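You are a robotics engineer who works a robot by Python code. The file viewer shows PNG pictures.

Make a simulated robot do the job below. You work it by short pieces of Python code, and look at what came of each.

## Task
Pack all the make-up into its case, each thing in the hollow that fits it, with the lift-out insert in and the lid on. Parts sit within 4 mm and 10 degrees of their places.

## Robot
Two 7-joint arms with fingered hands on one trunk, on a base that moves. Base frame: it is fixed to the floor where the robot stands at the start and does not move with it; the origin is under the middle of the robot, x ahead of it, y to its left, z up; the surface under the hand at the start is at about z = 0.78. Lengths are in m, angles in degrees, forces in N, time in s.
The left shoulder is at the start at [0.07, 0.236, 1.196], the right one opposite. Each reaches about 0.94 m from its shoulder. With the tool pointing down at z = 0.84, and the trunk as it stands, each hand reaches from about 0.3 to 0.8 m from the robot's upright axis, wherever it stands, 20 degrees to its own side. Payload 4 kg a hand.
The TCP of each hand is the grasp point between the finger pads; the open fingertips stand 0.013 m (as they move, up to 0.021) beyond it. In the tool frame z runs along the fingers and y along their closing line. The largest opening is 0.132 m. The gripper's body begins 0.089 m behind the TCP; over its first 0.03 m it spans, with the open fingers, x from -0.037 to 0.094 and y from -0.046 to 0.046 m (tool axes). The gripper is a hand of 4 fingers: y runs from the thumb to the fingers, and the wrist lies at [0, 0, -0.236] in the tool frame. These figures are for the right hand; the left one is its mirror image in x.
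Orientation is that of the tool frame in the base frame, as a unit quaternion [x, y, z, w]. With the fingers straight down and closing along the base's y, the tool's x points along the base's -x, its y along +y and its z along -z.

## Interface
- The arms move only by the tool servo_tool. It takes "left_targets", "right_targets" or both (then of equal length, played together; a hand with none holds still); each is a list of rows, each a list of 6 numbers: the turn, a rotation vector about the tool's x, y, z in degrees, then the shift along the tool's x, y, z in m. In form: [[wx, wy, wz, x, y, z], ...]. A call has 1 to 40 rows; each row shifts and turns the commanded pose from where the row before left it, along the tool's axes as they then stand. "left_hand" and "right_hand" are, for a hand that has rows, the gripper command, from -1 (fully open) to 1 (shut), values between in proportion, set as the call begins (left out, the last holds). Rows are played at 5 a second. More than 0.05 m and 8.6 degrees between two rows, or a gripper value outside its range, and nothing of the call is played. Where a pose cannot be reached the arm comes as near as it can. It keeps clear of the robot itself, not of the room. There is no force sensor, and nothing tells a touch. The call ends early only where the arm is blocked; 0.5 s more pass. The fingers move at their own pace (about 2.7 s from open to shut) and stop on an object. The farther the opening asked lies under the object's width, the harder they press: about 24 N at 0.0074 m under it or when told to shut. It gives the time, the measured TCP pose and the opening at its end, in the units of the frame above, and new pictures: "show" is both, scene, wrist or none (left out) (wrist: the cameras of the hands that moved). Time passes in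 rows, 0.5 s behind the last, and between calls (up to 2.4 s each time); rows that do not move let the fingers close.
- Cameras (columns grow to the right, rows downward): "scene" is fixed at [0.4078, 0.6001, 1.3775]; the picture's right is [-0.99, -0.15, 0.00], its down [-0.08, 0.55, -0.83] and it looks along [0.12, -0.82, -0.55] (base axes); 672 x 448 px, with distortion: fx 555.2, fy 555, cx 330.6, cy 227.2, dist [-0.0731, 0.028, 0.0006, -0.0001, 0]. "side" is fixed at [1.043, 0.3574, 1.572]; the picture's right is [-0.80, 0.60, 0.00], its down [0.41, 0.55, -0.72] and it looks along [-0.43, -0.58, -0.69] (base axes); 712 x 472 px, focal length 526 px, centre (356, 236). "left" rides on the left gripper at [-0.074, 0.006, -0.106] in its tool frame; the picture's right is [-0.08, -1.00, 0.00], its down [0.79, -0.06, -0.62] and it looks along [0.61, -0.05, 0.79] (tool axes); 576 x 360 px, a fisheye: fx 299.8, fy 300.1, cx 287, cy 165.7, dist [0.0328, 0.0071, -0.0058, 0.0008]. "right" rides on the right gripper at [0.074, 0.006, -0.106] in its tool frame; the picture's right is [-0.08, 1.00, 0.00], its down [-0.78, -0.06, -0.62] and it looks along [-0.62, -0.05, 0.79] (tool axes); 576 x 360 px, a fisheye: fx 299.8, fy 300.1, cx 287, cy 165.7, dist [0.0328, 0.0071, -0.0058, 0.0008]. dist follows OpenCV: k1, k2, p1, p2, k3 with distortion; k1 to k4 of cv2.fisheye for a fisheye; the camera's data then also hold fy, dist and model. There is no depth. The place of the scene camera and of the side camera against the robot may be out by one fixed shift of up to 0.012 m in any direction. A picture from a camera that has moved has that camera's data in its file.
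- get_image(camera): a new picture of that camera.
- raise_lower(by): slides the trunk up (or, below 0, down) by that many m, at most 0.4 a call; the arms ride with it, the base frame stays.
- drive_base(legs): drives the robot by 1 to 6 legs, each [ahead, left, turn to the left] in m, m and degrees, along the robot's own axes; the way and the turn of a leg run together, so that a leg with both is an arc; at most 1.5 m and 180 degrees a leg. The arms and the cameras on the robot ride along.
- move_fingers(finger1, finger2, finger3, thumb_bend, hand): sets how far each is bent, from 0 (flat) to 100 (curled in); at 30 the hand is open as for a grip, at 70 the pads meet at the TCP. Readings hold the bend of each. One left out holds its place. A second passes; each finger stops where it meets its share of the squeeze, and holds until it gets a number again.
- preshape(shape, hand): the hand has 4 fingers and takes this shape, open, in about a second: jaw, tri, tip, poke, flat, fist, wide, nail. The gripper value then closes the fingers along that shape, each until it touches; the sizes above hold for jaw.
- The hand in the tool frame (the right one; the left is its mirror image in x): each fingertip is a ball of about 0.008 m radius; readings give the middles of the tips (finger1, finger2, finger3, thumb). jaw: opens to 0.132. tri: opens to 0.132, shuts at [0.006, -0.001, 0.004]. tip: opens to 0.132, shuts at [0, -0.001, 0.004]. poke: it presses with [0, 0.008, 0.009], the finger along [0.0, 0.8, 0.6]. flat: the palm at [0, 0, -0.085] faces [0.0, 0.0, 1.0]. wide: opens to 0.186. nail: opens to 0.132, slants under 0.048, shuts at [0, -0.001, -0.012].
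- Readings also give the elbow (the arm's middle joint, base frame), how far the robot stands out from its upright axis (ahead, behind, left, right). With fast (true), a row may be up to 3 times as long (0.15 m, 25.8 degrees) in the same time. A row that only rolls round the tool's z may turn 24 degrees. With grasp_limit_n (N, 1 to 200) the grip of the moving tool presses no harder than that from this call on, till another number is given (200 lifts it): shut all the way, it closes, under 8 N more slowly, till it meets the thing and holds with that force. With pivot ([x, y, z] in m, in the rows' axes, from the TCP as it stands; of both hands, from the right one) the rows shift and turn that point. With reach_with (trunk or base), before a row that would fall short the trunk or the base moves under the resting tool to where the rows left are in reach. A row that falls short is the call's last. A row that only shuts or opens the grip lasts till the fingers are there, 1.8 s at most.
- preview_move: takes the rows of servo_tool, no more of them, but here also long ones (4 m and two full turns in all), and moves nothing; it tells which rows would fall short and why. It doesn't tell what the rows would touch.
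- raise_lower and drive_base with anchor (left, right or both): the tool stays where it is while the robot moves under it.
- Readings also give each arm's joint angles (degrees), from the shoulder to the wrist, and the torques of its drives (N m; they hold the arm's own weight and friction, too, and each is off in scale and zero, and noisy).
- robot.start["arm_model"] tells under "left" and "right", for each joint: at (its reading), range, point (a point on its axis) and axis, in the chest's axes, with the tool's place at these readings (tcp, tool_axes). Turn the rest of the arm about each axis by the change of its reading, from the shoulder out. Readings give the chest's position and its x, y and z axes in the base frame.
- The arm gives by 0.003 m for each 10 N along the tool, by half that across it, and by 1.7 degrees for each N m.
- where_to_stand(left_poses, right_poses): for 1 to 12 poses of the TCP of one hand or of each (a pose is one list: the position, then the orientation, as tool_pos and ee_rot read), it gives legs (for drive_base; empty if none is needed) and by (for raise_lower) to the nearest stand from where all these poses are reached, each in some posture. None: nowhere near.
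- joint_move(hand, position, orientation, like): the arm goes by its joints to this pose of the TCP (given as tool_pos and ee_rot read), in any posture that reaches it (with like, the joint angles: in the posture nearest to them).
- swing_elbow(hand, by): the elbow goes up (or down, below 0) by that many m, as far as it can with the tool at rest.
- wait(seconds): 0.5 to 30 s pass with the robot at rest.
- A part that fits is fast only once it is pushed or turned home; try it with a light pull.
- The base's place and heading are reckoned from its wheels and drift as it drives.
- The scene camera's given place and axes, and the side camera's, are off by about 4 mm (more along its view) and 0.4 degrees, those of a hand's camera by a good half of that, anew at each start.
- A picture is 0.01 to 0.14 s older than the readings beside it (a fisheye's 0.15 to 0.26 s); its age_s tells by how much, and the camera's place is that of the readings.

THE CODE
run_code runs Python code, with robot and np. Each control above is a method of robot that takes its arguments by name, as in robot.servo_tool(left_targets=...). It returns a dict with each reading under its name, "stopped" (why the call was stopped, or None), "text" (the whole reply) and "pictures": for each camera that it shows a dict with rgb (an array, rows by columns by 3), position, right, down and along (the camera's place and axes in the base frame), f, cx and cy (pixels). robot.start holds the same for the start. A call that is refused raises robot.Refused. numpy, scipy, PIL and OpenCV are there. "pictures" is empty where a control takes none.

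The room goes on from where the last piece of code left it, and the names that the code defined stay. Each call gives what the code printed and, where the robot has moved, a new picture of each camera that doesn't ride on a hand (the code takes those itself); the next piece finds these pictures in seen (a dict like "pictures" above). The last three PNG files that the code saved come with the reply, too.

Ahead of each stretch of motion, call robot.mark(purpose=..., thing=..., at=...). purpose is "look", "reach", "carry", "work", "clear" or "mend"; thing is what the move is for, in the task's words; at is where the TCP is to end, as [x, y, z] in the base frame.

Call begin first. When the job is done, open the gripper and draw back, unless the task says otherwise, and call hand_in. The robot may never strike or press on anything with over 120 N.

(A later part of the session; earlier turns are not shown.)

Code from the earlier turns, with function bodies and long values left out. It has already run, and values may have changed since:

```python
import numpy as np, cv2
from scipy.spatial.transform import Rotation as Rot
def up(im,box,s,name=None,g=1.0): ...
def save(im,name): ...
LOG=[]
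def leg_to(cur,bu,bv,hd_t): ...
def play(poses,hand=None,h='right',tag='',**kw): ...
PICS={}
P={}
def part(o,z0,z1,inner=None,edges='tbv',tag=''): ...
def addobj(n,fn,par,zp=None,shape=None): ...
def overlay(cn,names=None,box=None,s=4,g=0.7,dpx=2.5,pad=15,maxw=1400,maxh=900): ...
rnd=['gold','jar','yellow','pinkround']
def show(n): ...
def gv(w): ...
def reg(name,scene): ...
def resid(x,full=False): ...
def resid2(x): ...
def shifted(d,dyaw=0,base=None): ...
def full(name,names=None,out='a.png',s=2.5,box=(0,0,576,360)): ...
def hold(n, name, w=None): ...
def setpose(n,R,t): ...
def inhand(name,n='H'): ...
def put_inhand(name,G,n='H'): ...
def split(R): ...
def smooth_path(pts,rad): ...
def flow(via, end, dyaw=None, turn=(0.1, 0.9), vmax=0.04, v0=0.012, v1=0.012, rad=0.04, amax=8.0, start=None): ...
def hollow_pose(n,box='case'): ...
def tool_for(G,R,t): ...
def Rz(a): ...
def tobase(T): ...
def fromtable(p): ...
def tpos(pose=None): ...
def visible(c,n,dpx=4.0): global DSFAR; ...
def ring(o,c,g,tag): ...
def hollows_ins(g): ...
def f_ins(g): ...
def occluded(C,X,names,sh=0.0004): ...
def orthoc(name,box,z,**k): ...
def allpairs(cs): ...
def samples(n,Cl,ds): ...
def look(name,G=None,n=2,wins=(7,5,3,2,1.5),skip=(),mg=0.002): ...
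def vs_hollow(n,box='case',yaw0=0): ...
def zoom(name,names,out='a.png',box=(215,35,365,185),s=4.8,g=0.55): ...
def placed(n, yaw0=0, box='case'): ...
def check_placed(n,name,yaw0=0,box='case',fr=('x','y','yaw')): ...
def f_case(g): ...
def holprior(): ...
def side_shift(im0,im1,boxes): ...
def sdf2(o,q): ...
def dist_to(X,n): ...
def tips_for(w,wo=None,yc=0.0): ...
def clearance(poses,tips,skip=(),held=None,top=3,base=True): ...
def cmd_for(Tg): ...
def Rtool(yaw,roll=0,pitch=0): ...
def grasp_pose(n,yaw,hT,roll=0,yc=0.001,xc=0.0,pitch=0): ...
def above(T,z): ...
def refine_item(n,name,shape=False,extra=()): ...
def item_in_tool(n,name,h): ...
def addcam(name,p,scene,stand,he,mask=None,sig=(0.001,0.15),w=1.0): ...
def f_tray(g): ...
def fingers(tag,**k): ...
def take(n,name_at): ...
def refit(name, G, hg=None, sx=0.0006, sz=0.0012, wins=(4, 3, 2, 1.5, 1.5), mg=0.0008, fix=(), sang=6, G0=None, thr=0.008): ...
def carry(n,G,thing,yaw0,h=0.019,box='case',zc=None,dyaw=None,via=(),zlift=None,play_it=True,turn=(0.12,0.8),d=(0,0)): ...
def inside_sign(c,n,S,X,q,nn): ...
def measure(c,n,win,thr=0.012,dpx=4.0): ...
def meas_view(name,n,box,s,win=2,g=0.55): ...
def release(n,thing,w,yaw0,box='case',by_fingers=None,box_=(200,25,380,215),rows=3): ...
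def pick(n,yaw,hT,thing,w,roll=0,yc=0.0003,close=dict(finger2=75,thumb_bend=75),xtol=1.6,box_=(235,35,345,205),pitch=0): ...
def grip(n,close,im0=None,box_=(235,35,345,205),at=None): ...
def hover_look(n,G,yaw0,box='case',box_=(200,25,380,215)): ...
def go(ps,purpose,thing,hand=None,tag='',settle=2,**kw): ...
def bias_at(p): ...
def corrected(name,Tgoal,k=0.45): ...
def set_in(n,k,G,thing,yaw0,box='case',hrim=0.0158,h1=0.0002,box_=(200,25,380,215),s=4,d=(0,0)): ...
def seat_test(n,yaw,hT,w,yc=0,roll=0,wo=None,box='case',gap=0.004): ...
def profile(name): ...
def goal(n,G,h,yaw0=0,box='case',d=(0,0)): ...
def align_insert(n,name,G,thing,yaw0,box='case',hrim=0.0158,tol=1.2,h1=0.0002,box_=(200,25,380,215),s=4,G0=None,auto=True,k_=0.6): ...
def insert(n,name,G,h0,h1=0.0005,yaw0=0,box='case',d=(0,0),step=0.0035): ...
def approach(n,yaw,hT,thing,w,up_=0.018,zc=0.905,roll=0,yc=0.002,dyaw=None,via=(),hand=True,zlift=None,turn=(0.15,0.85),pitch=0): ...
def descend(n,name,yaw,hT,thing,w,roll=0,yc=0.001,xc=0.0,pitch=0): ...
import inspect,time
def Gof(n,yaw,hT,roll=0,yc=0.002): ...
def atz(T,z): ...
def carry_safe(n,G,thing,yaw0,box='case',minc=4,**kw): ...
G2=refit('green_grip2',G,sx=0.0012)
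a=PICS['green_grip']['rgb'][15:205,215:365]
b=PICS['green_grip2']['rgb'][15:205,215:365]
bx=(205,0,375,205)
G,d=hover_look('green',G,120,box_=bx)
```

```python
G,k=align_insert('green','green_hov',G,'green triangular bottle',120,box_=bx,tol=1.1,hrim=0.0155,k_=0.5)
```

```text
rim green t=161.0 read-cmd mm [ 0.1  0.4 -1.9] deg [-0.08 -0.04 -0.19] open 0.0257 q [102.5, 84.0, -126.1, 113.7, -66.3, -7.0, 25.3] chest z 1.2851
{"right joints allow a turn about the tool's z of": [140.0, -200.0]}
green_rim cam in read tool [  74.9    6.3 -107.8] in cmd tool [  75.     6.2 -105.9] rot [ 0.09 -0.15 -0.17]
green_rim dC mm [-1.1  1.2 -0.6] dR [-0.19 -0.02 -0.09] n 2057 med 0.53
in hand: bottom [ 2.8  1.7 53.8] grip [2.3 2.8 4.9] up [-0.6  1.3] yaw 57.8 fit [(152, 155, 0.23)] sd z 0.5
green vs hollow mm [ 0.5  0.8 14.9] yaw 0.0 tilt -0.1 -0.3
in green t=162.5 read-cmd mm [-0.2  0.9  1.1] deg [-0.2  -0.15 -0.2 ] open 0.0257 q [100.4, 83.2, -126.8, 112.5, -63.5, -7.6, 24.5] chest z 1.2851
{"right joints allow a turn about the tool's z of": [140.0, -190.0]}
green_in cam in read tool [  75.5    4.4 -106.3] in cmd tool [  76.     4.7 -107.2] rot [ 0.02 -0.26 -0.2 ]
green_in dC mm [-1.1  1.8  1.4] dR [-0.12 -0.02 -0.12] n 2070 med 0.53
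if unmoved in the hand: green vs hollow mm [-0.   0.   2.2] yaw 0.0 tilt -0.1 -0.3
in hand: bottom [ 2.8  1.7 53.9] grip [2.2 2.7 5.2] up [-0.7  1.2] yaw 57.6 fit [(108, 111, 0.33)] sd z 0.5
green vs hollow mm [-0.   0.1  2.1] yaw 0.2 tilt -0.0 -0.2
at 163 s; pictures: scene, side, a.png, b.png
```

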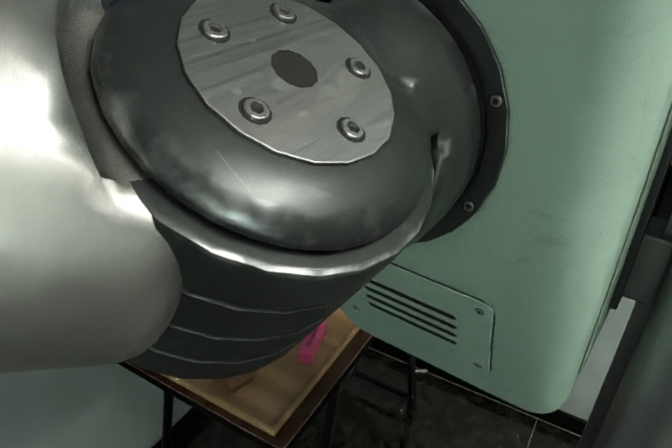

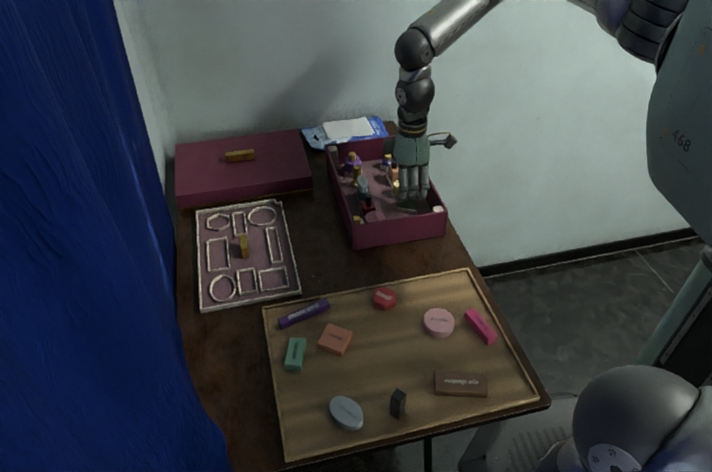

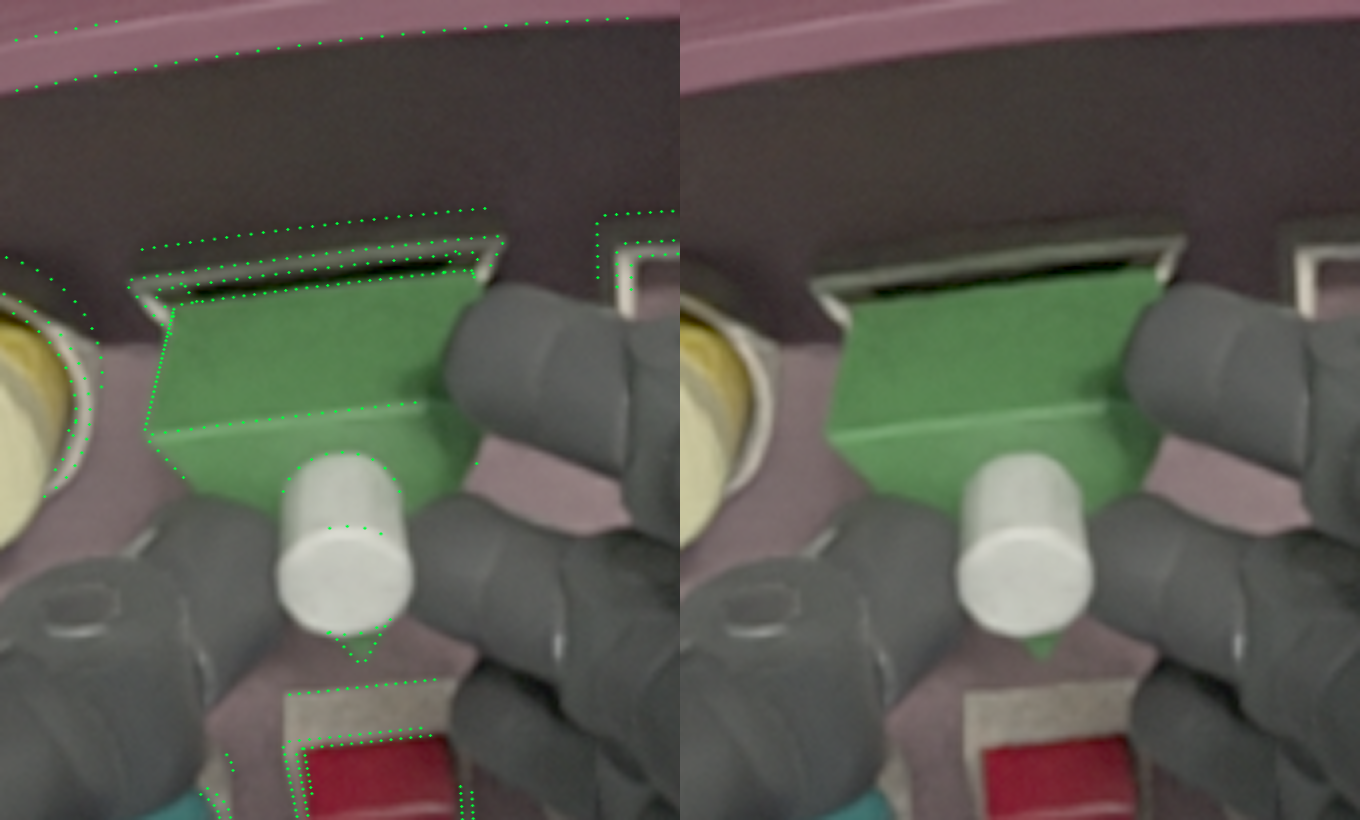

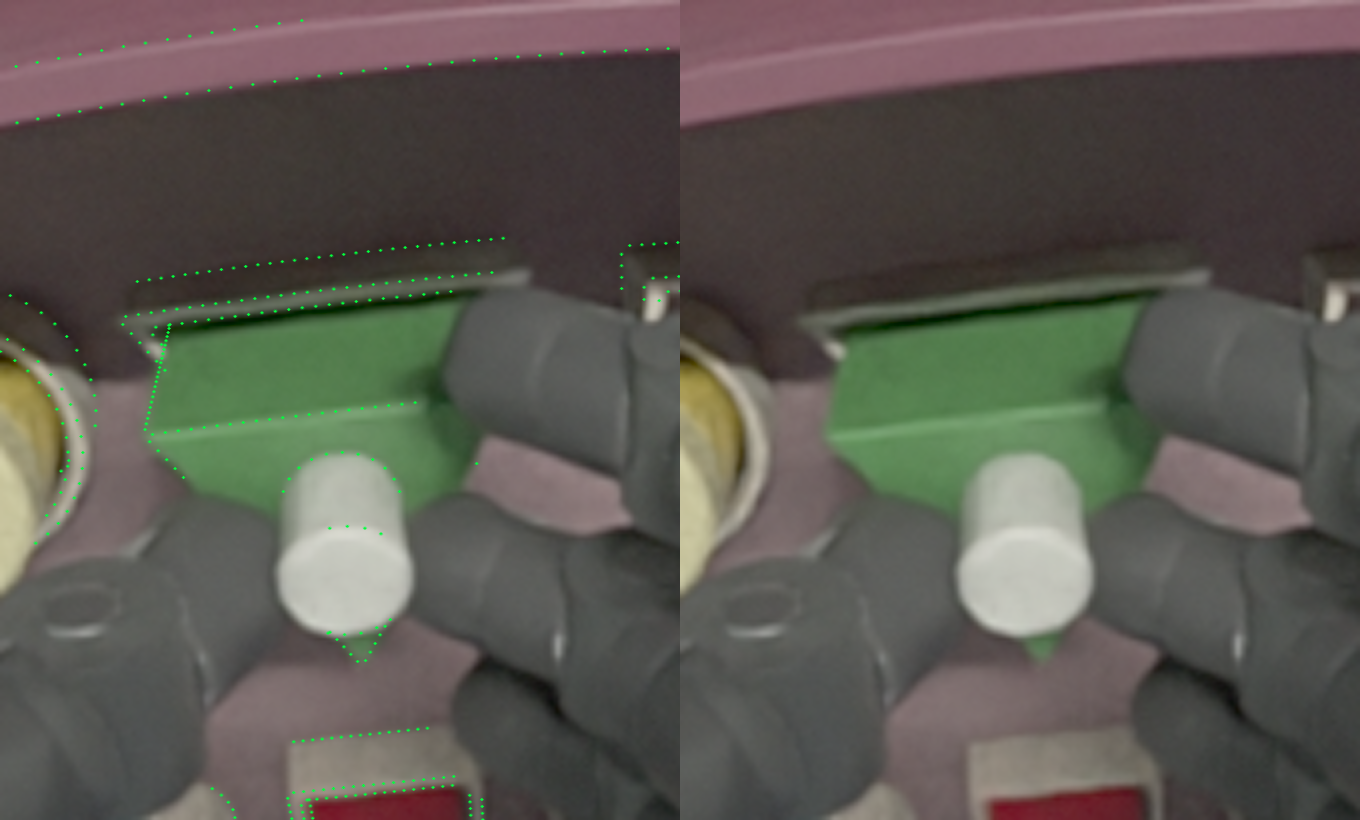

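```python
release('green','green triangular bottle',0.031,120,box_=bx)
show('black'); print(seat_test('black',-90.7,0.052,0.031,0.002,0))
```

```text
release green t=164.3 read-cmd mm [0.1 1.  1.5] deg [-0.2  -0.15 -0.2 ] open 0.0297 q [100.5, 83.2, -126.8, 112.5, -63.6, -7.6, 24.5] chest z 1.2851
{"right joints allow a turn about the tool's z of": [140.0, -190.0]}
[[23.5, 23.6, 4.9], [0.4, 23.5, 5.2], [-22.7, 23.7, 4.7], [0.5, -24.8, 3.9]]
green_rel cam in read tool [  75.6    4.3 -106.3] in cmd tool [  75.8    4.8 -107.6] rot [ 0.01 -0.3  -0.21]
green_rel dC mm [-1.3  1.6 -0. ] dR [-0.11  0.03 -0.12] n 1993 med 0.54
green placed: off mm [-0.4 -0.1  0. ] yaw 1.1 tilt 0.0 0.0 [(168, 171, 0.2580756459003151)]
black {'x': 666.4, 'y': 341.9, 'yaw': 40.9, 'a': 17.8, 'h': 56.1}
([('case:wall:f1', 5.4, 0), ('green_p::f3', 23.7, 0)], array([ 28., -24.]))
at 164 s; pictures: scene, side, c.png
```

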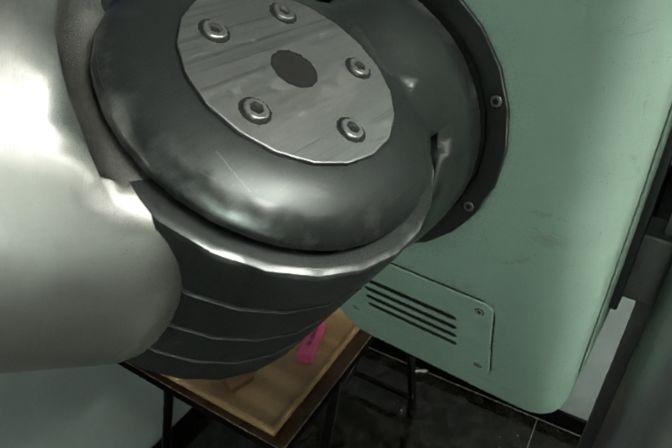

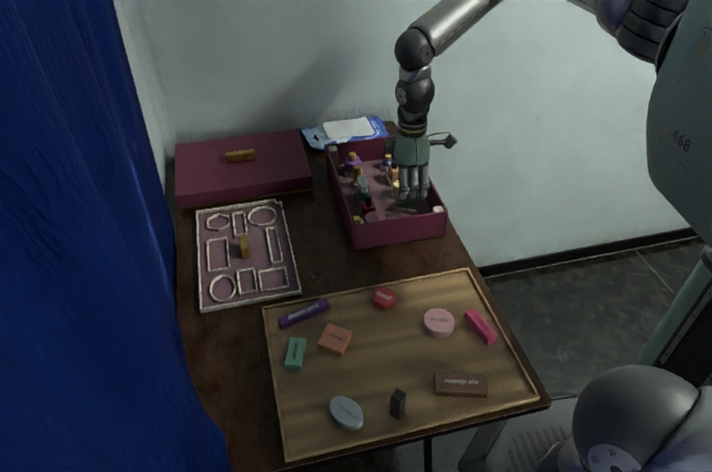

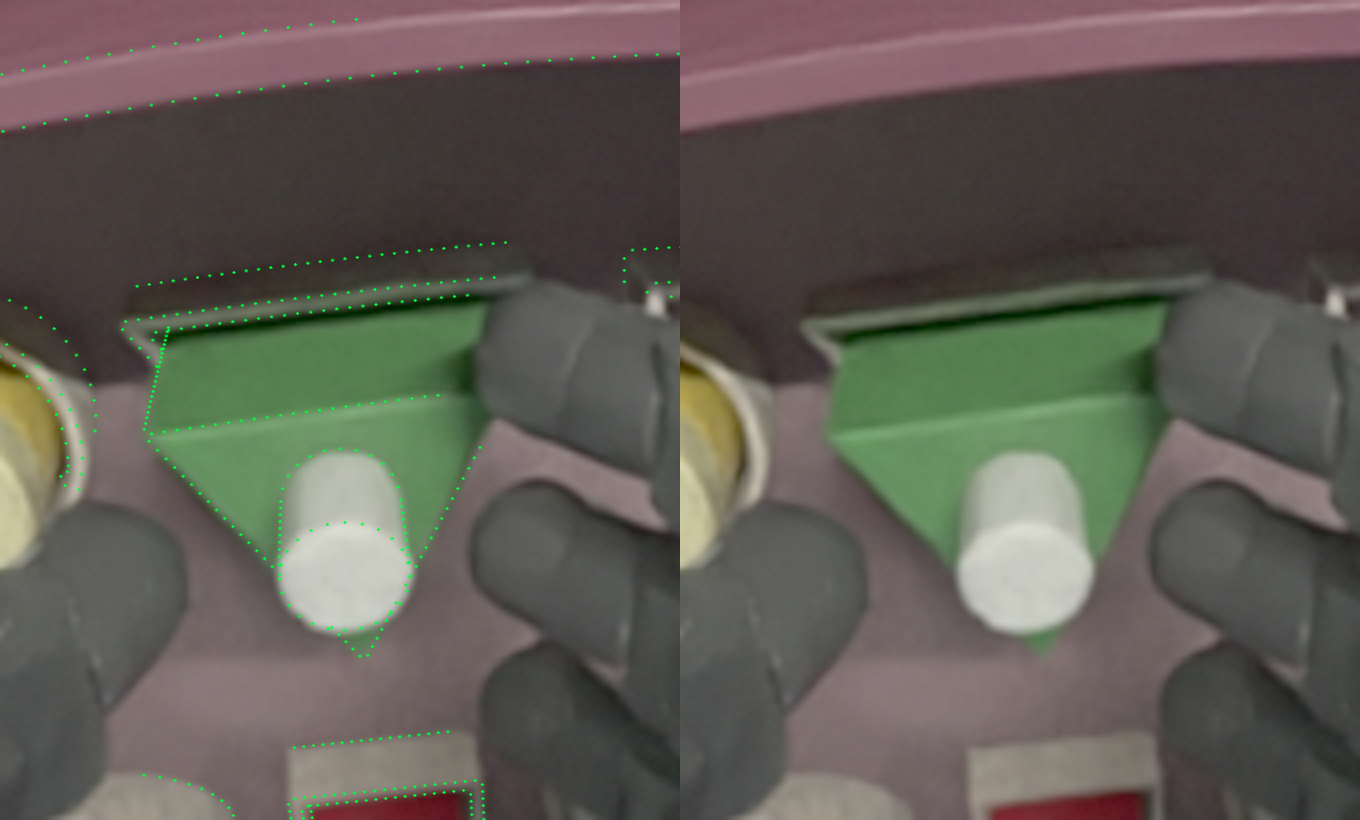

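```python
approach('black',-49.1,0.052,'black lipstick',0.031,hand=False,zc=0.905,up_=0.021)
bx=(220,15,360,215)
save(np.hstack([overlay('black_pre',['black'],bx,4,g=0.6),meas_view('black_pre','black',bx,4)]),'a.png')
```

```text
19 clear [('black::f2', 8.7, 16), ('case:wall:f4', 39.5, 3), ('case:wall:f2', 41.2, 2), ('green_p::f4', 44.1, 0)] | at grasp [('oval::f3', 31.8, 0), ('tray::f1', 34.2, 0), ('shadow::f4', 49.4, 0)]
pre black t=169.6 read-cmd mm [-0.2  0.5 -0.4] deg [-0.04 -0.25 -0.2 ] open 0.0296 q [91.2, 2.4, -112.4, 85.3, -67.8, 2.6, 127.2] chest z 1.2835
{"right joints allow a turn about the tool's z of": [50.0, -320.0]}
black_pre cam in read tool [  73.6    5.7 -107.5] in cmd tool [  74.6    5.6 -106.8] rot [ 0.09 -0.3  -0.2 ]
black_pre dC mm [ 0.5  2.9 -0.9] dR [-0.04  0.07 -0.03] n 1116 med 0.53
black {'x': 666.5, 'y': 342.1, 'yaw': 41.0, 'a': 18.0, 'h': 55.9}
(154, 156, 0.19137929837014508)
black in tool mm [-0.7  0.9 25.3] tool yaw -49.0 tool z [ 0.001 -0.01  -1.   ]
at 170 s; pictures: scene, side, a.png
```

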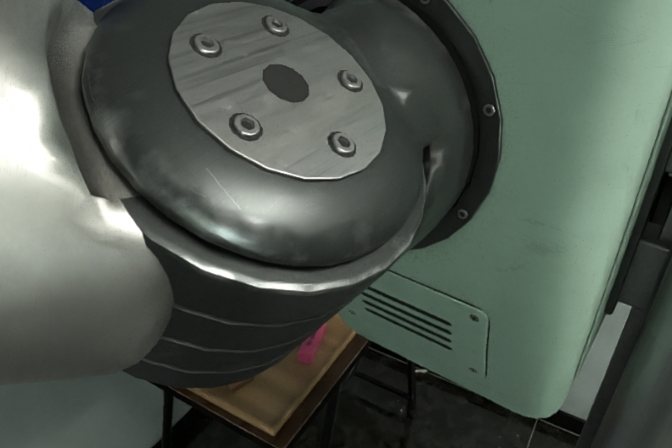

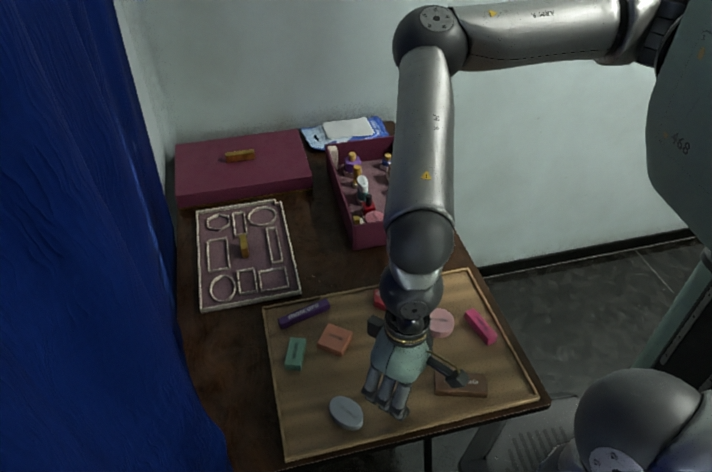

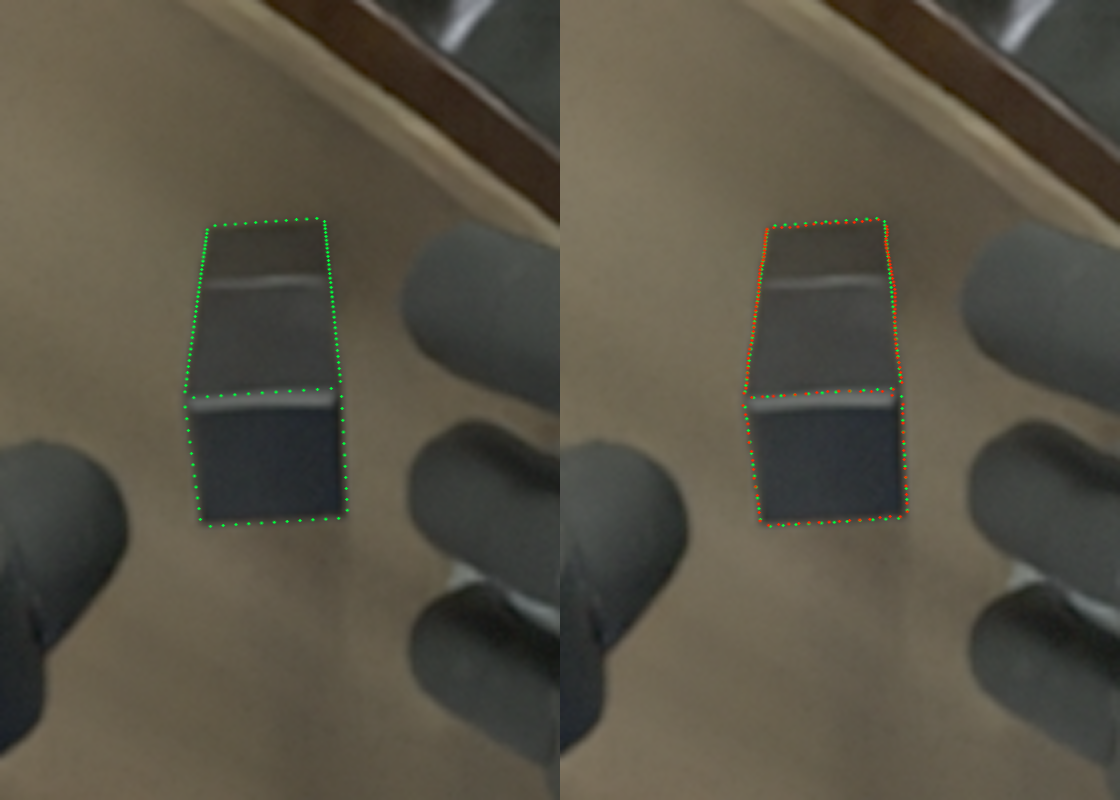

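```python
bx=(230,25,350,215)
G,G0=pick('black',-49.0,0.053,'black lipstick',0.031,yc=0.002,box_=bx,xtol=2.0)
```

```text
clear [('black::f2', 3.6, 3), ('oval::f3', 32.3, 3), ('tray::f1', 35.4, 3)]
at black t=170.8 read-cmd mm [-0.7 -0.1  1.9] deg [ 0.12 -0.05 -0.1 ] open 0.0296 q [89.2, 2.2, -113.4, 83.6, -66.4, 1.7, 125.9] chest z 1.2835
{"right joints allow a turn about the tool's z of": [50.0, -320.0]}
black_at cam in read tool [  73.6    6.3 -105.2] in cmd tool [  74.1    5.9 -107.1] rot [ 0.1   0.03 -0.13]
black_at dC mm [0.5 2.6 0.2] dR [-0.17  0.14 -0.03] n 911 med 0.53
black {'x': 666.5, 'y': 342.2, 'yaw': 41.1, 'a': 18.0, 'h': 55.6}
(149, 169, 0.2077277130384006)
black in tool mm [-0.7  1.7  5.5] tool yaw -49.0 tool z [-0.005 -0.003 -1.   ]
pinch t 172.1 [[23.5, 23.6, 4.9], [-0.4, 18.4, 4.2], [-22.7, 23.2, 4.8], [-0.2, -13.0, 2.5]] [61.0, 64.0, 61.0, 68.0] 0.0279
black_grip cam in read tool [  73.     4.7 -105.3] in cmd tool [  73.7    5.4 -107. ] rot [ 0.11  0.06 -0.21]
black_grip dC mm [0.7 2.5 0.3] dR [-0.23  0.09 -0.13] n 926 med 0.54
in hand: bottom [-0.9  2.4 53.8] grip [-0.4  3.7  5.3] up [0.6 1.6] yaw 90.1 fit [(112, 136, 0.21)] sd z 0.7
at 172 s; pictures: scene, side, a.png
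```

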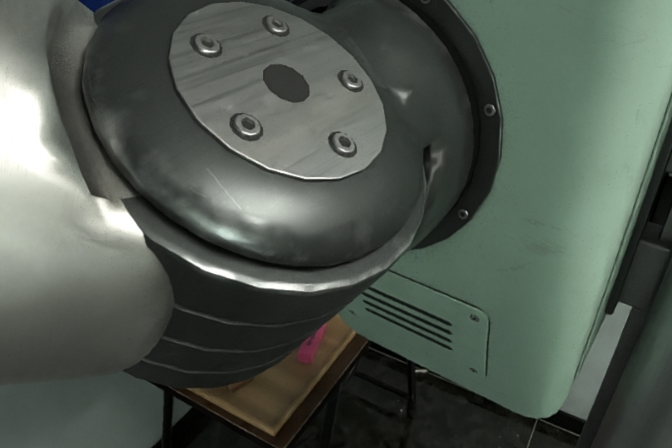

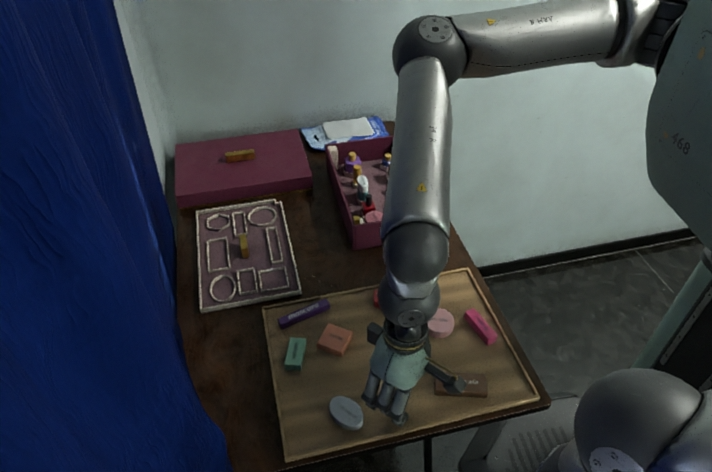

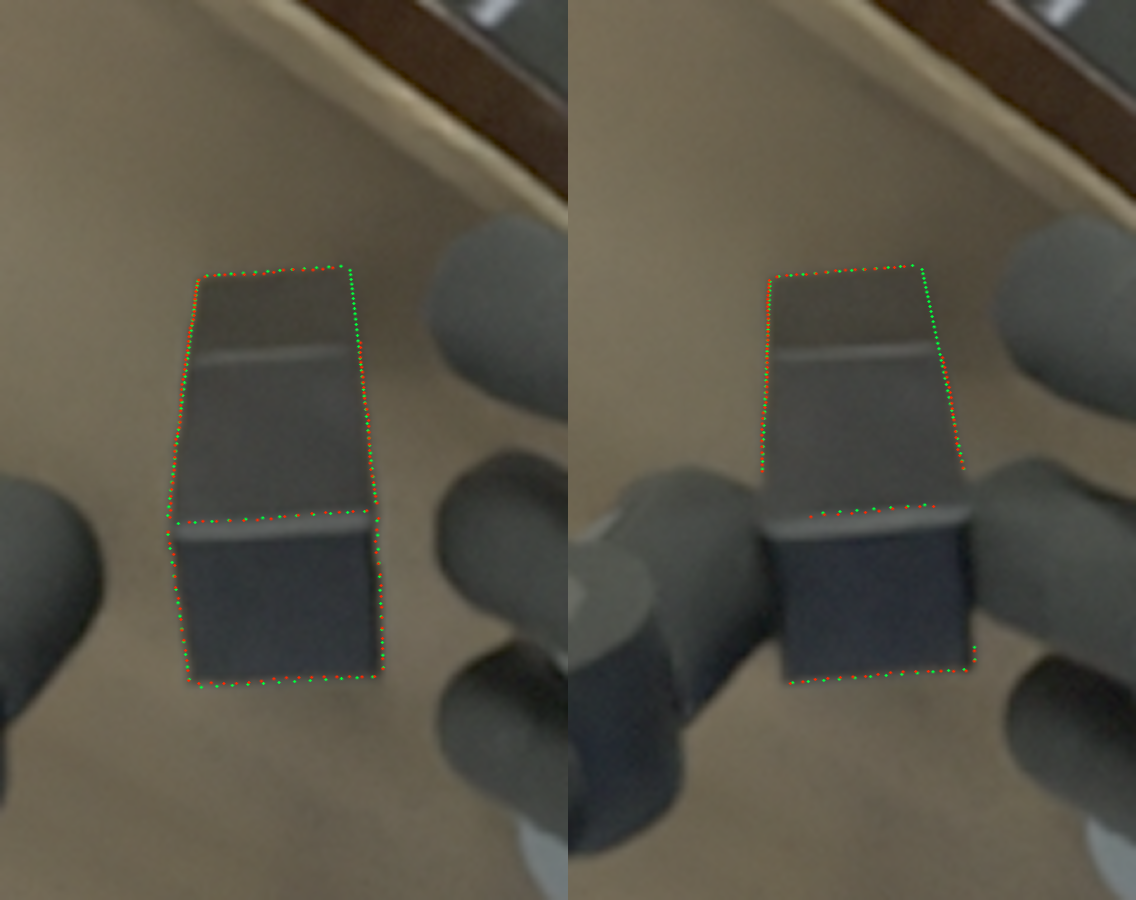

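```python
carry_safe('black',G,'black lipstick',0,h=0.0185)
bx=(215,0,365,205)
G,d=hover_look('black',G,0,box_=bx)
```

```text
19 end yaw -90.6 [-1.6  0.6  0. ] clear [('case:black:held', 4.9, 17), ('case:wall:f1', 8.8, 16), ('green_p::held', 26.0, 15), ('case:post:held', 26.1, 14)]
seated [('case:wall:f1', 5.4, 0), ('green_p::f3', 19.9, 0), ('jar_p::f2', 38.1, 0)]
hover black t=177.0 read-cmd mm [ 0.1  2.9 -0.8] deg [ 0.01 -0.1  -0.15] open 0.0279 q [97.7, 80.4, -122.1, 122.8, -66.7, -12.4, 124.8] chest z 1.2843
{"right joints allow a turn about the tool's z of": [40.0, -300.0]}
black_hov cam in read tool [  72.     6.9 -107.7] in cmd tool [  75.1    6.8 -106.8] rot [ 0.01 -0.11 -0.24]
black_hov dC mm [-1.9 -0.5  0.2] dR [ 0.16  0.16 -0.02] n 1055 med 0.62
in hand: bottom [-1.   3.3 53.6] grip [-0.6  3.8  4.7] up [0.5 0.6] yaw 92.8 fit [(121, 133, 0.43)] sd z 0.6
black vs hollow mm [ 0.   0.1 18.4] yaw -2.5 tilt -0.0 -0.6
at 177 s; pictures: scene, side, a.png
```

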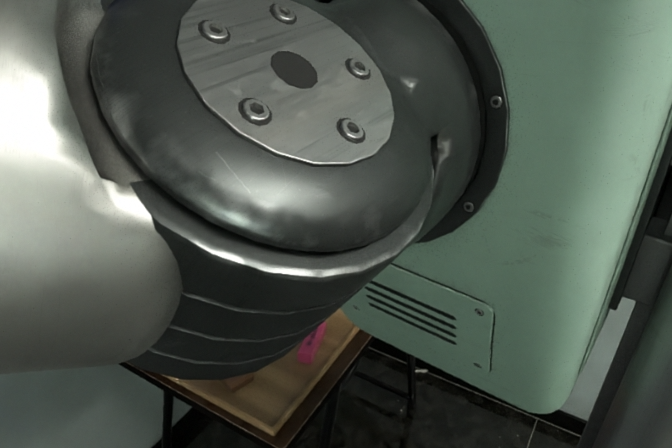

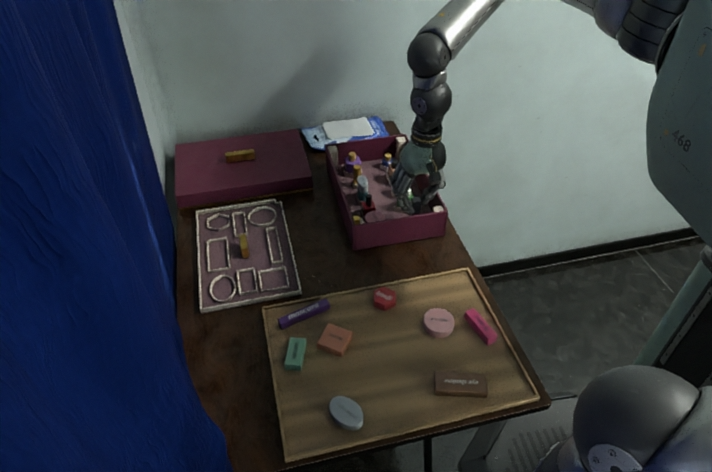

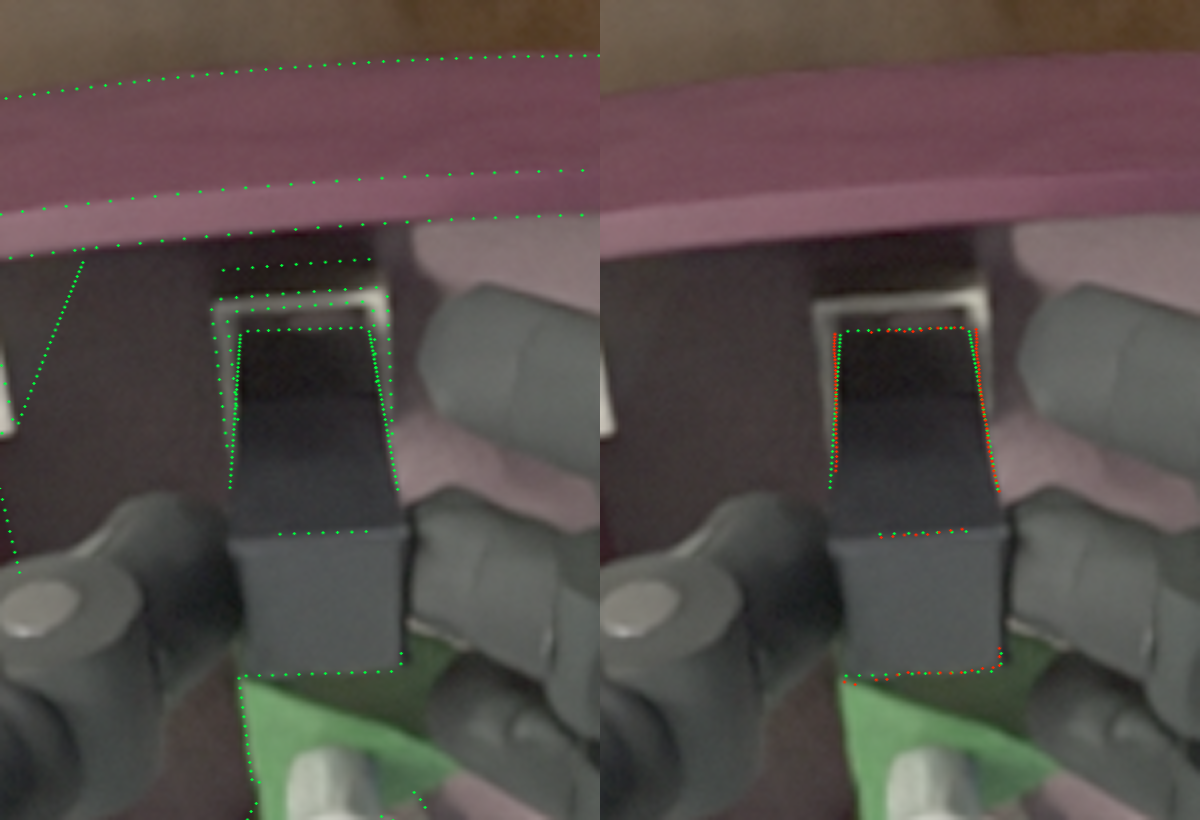

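```python
Gk=(Rz(90.1-92.8)@G[0],G[1]); print(np.degrees(np.arctan2(Gk[0][1,0],Gk[0][0,0])))
G=refit('black_hov',Gk,fix=('yaw',)); vs_hollow('black','case',0)
rnd=set(rnd) if not isinstance(rnd,set) else rnd
rnd.add('black')
G,k=align_insert('black','black_hov',G,'black lipstick',0,box_=bx,tol=1.1,hrim=0.0155,k_=0.7,h1=-0.0005)
rnd.discard('black')
```

```text
90.08950264454647
in hand: bottom [-1.1  3.7 53.4] grip [-0.6  4.2  4.9] up [0.6 0.6] yaw 90.1 fit [(120, 132, 0.38)] sd z 0.6
black vs hollow mm [ 0.4  0.  18.6] yaw 0.2 tilt -0.1 -0.6
rim black t=177.9 read-cmd mm [-1.4  0.5  0.4] deg [-0.03  0.02  0.11] open 0.0279 q [97.3, 79.9, -122.2, 122.2, -66.6, -11.9, 125.2] chest z 1.2843
{"right joints allow a turn about the tool's z of": [40.0, -300.0]}
black_rim cam in read tool [  73.9    6.2 -105.8] in cmd tool [  74.4    4.9 -106.2] rot [0.07 0.12 0.  ]
black_rim dC mm [-0.4  0.7  0.9] dR [ 0.06  0.09 -0.11] n 1010 med 0.63
in hand: bottom [-0.4  3.4 53.7] grip [-0.7  4.5  5.3] up [-0.4  1.2] yaw 90.1 fit [(116, 133, 0.36)] sd z 0.6
black vs hollow mm [-0.3  2.  15.3] yaw -0.3 tilt 1.1 0.7
NOT SET IN
at 178 s; pictures: scene, side, a.png
```

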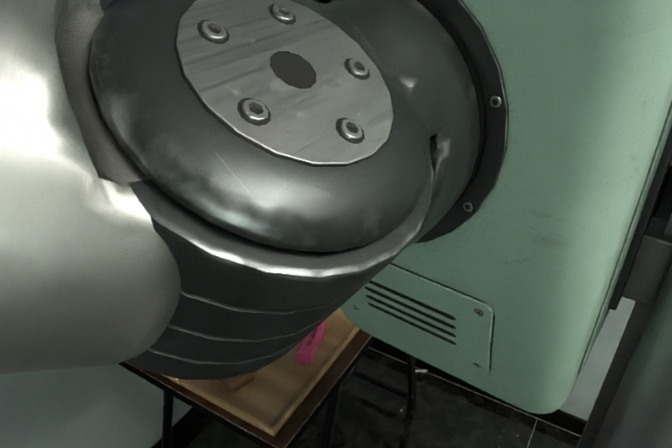

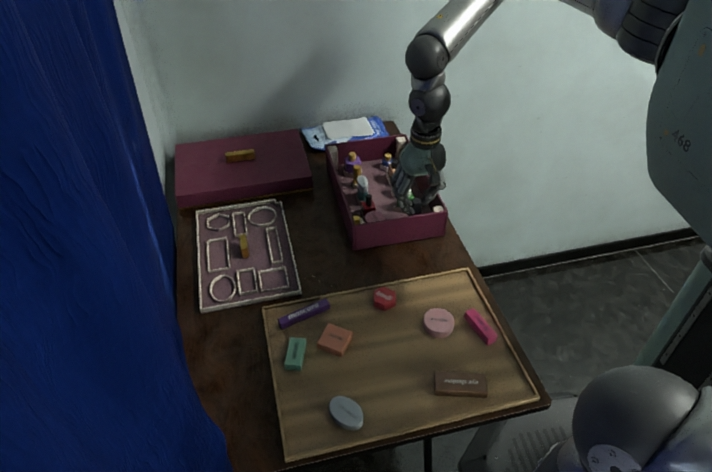

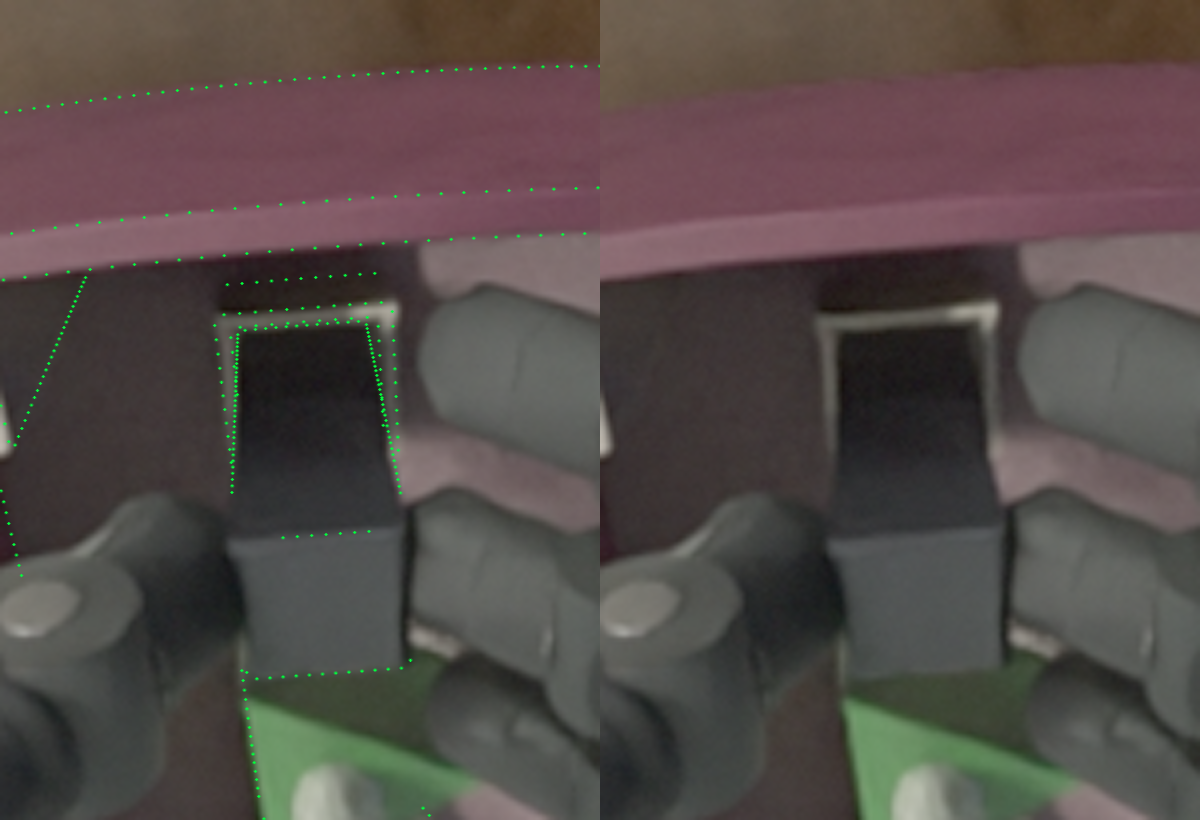

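```python
Gb=(Rot.from_euler('xy',[0,0],degrees=True).as_matrix()@Gk[0],np.array([-0.0009,0.0035,0.0536]))
put_inhand(k,Gb); vs_hollow('black','case',0)
rnd.add('black'); G=set_in('black',k,Gb,'black lipstick',0,hrim=0.0154,h1=-0.0004,box_=bx); rnd.discard('black')
```

```text
black vs hollow mm [-0.2  1.5 15.4] yaw -0.3 tilt 0.1 0.0
in black t=179.4 read-cmd mm [-0.9  1.8  1. ] deg [-0.05  0.22 -0.2 ] open 0.0279 q [95.1, 79.0, -122.9, 120.6, -63.9, -12.8, 123.6] chest z 1.2844
{"right joints allow a turn about the tool's z of": [40.0, -290.0]}
black_in cam in read tool [  72.6    4.8 -107.9] in cmd tool [  74.     3.6 -109.2] rot [-0.09  0.2  -0.18]
black_in dC mm [-0.9 -0.2  1.5] dR [ 0.14  0.12 -0.05] n 972 med 0.58
if unmoved in the hand: black vs hollow mm [-0.8  0.1  1.3] yaw 0.2 tilt 0.2 0.0
in hand: bottom [-0.6  3.9 53.4] grip [-0.5  4.5  4.8] up [0.2 0.8] yaw 90.1 fit [(88, 108, 0.28)] sd z 0.6
black vs hollow mm [-0.4  0.3  1.5] yaw 0.2 tilt 0.5 0.2
at 179 s; pictures: scene, side, b.png
```

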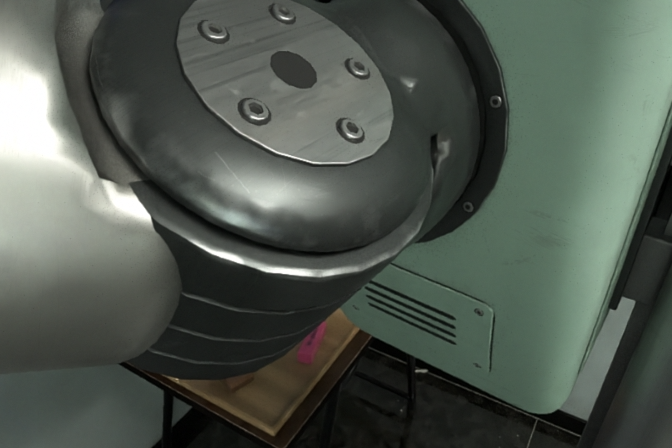

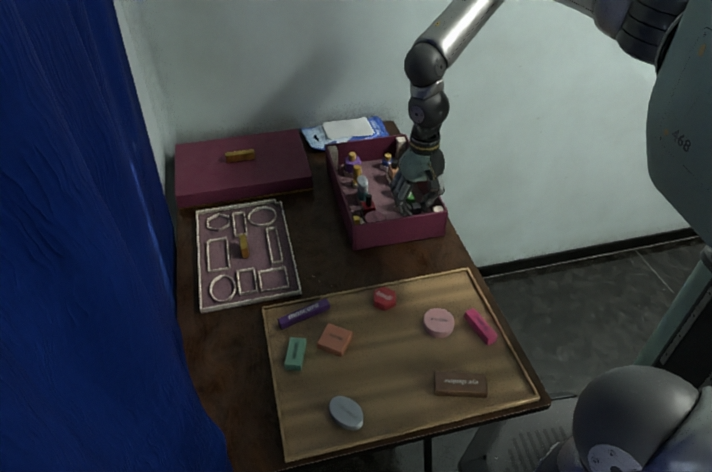

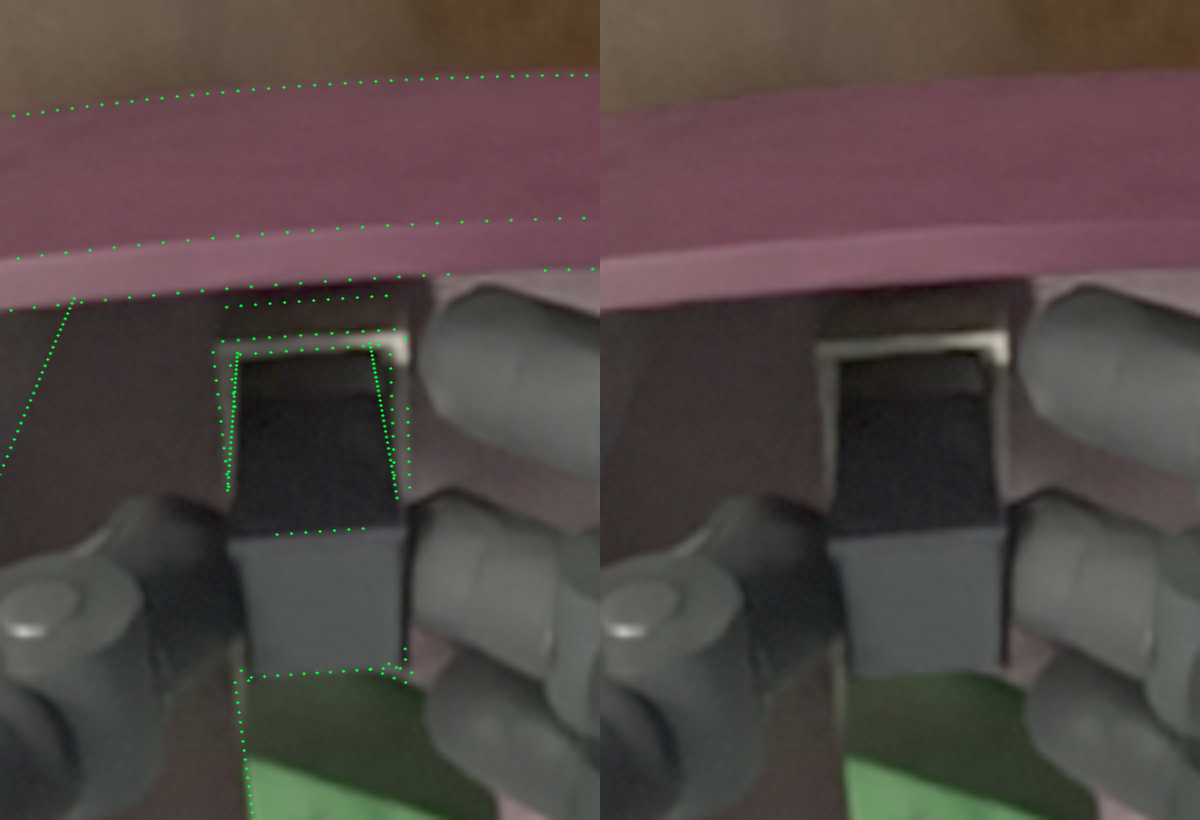

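```python
release('black','black lipstick',0.031,0,box_=bx)
r=LOG[-1]; print({k:v for k,v in r.items() if k not in ('pictures','text')})
show('ins')
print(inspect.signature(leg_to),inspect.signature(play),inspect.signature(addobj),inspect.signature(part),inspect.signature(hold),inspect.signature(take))
print([k for k in P if k.startswith('st_')],{k:P[k] for k in P if k.startswith('st_')})
```

```text
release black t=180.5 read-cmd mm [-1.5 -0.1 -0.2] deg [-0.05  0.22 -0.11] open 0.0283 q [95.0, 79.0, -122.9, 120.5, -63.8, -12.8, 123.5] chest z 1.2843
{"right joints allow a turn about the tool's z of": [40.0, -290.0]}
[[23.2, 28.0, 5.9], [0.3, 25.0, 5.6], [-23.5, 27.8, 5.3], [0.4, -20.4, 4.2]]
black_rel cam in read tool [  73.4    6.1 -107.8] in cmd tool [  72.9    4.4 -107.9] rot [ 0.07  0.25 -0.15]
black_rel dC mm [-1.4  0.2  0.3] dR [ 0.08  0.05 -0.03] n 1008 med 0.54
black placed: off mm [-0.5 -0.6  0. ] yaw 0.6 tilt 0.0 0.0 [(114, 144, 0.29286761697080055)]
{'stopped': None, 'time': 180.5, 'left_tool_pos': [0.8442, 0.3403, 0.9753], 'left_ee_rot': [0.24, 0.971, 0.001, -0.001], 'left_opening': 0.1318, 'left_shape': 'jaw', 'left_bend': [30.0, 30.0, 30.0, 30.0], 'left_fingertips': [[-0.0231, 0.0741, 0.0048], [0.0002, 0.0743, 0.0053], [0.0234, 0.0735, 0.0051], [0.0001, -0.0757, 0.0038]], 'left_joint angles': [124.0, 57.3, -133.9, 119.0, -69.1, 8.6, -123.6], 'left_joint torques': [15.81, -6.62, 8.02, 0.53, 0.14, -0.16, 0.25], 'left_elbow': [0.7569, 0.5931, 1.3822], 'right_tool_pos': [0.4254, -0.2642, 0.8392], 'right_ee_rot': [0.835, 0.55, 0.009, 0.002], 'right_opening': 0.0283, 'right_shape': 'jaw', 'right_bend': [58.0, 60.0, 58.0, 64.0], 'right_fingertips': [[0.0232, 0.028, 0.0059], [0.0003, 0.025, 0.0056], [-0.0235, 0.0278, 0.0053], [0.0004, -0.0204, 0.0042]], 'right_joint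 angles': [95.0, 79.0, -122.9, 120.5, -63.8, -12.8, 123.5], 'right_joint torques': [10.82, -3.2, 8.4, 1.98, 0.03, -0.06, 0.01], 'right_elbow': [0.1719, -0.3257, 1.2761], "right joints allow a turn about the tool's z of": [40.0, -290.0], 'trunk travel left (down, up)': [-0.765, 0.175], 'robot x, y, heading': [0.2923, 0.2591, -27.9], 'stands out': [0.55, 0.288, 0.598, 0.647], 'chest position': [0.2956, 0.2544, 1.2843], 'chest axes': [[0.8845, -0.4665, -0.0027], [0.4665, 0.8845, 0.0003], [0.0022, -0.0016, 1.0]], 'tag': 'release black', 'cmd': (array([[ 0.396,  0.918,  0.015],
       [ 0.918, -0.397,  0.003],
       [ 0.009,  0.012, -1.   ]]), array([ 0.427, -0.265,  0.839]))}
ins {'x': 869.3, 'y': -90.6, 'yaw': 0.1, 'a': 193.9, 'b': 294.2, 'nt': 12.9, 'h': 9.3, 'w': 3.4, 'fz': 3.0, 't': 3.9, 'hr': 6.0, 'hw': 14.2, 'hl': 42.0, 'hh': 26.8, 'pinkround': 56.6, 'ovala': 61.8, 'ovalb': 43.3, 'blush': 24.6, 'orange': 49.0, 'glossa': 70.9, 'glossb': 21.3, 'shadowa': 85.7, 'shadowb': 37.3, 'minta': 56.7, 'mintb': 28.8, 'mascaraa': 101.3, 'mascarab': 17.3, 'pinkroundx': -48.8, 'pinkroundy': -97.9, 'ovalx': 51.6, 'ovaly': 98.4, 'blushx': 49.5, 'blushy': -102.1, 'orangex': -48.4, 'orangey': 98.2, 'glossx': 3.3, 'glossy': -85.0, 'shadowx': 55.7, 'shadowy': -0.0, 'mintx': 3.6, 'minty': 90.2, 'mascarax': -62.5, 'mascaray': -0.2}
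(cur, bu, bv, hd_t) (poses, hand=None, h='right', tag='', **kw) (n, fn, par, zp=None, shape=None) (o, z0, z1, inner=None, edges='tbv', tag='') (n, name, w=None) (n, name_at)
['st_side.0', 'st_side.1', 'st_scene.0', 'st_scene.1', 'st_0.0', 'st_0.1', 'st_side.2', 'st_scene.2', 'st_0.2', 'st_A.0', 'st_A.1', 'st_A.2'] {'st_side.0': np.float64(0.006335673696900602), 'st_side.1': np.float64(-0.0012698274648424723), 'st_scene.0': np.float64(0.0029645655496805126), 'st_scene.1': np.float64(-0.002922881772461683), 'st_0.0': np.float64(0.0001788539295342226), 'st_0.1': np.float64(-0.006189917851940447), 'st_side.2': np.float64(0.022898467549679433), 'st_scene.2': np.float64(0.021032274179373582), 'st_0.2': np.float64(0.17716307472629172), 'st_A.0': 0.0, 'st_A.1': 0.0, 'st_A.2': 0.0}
at 180 s; pictures: scene, side, c.png
```

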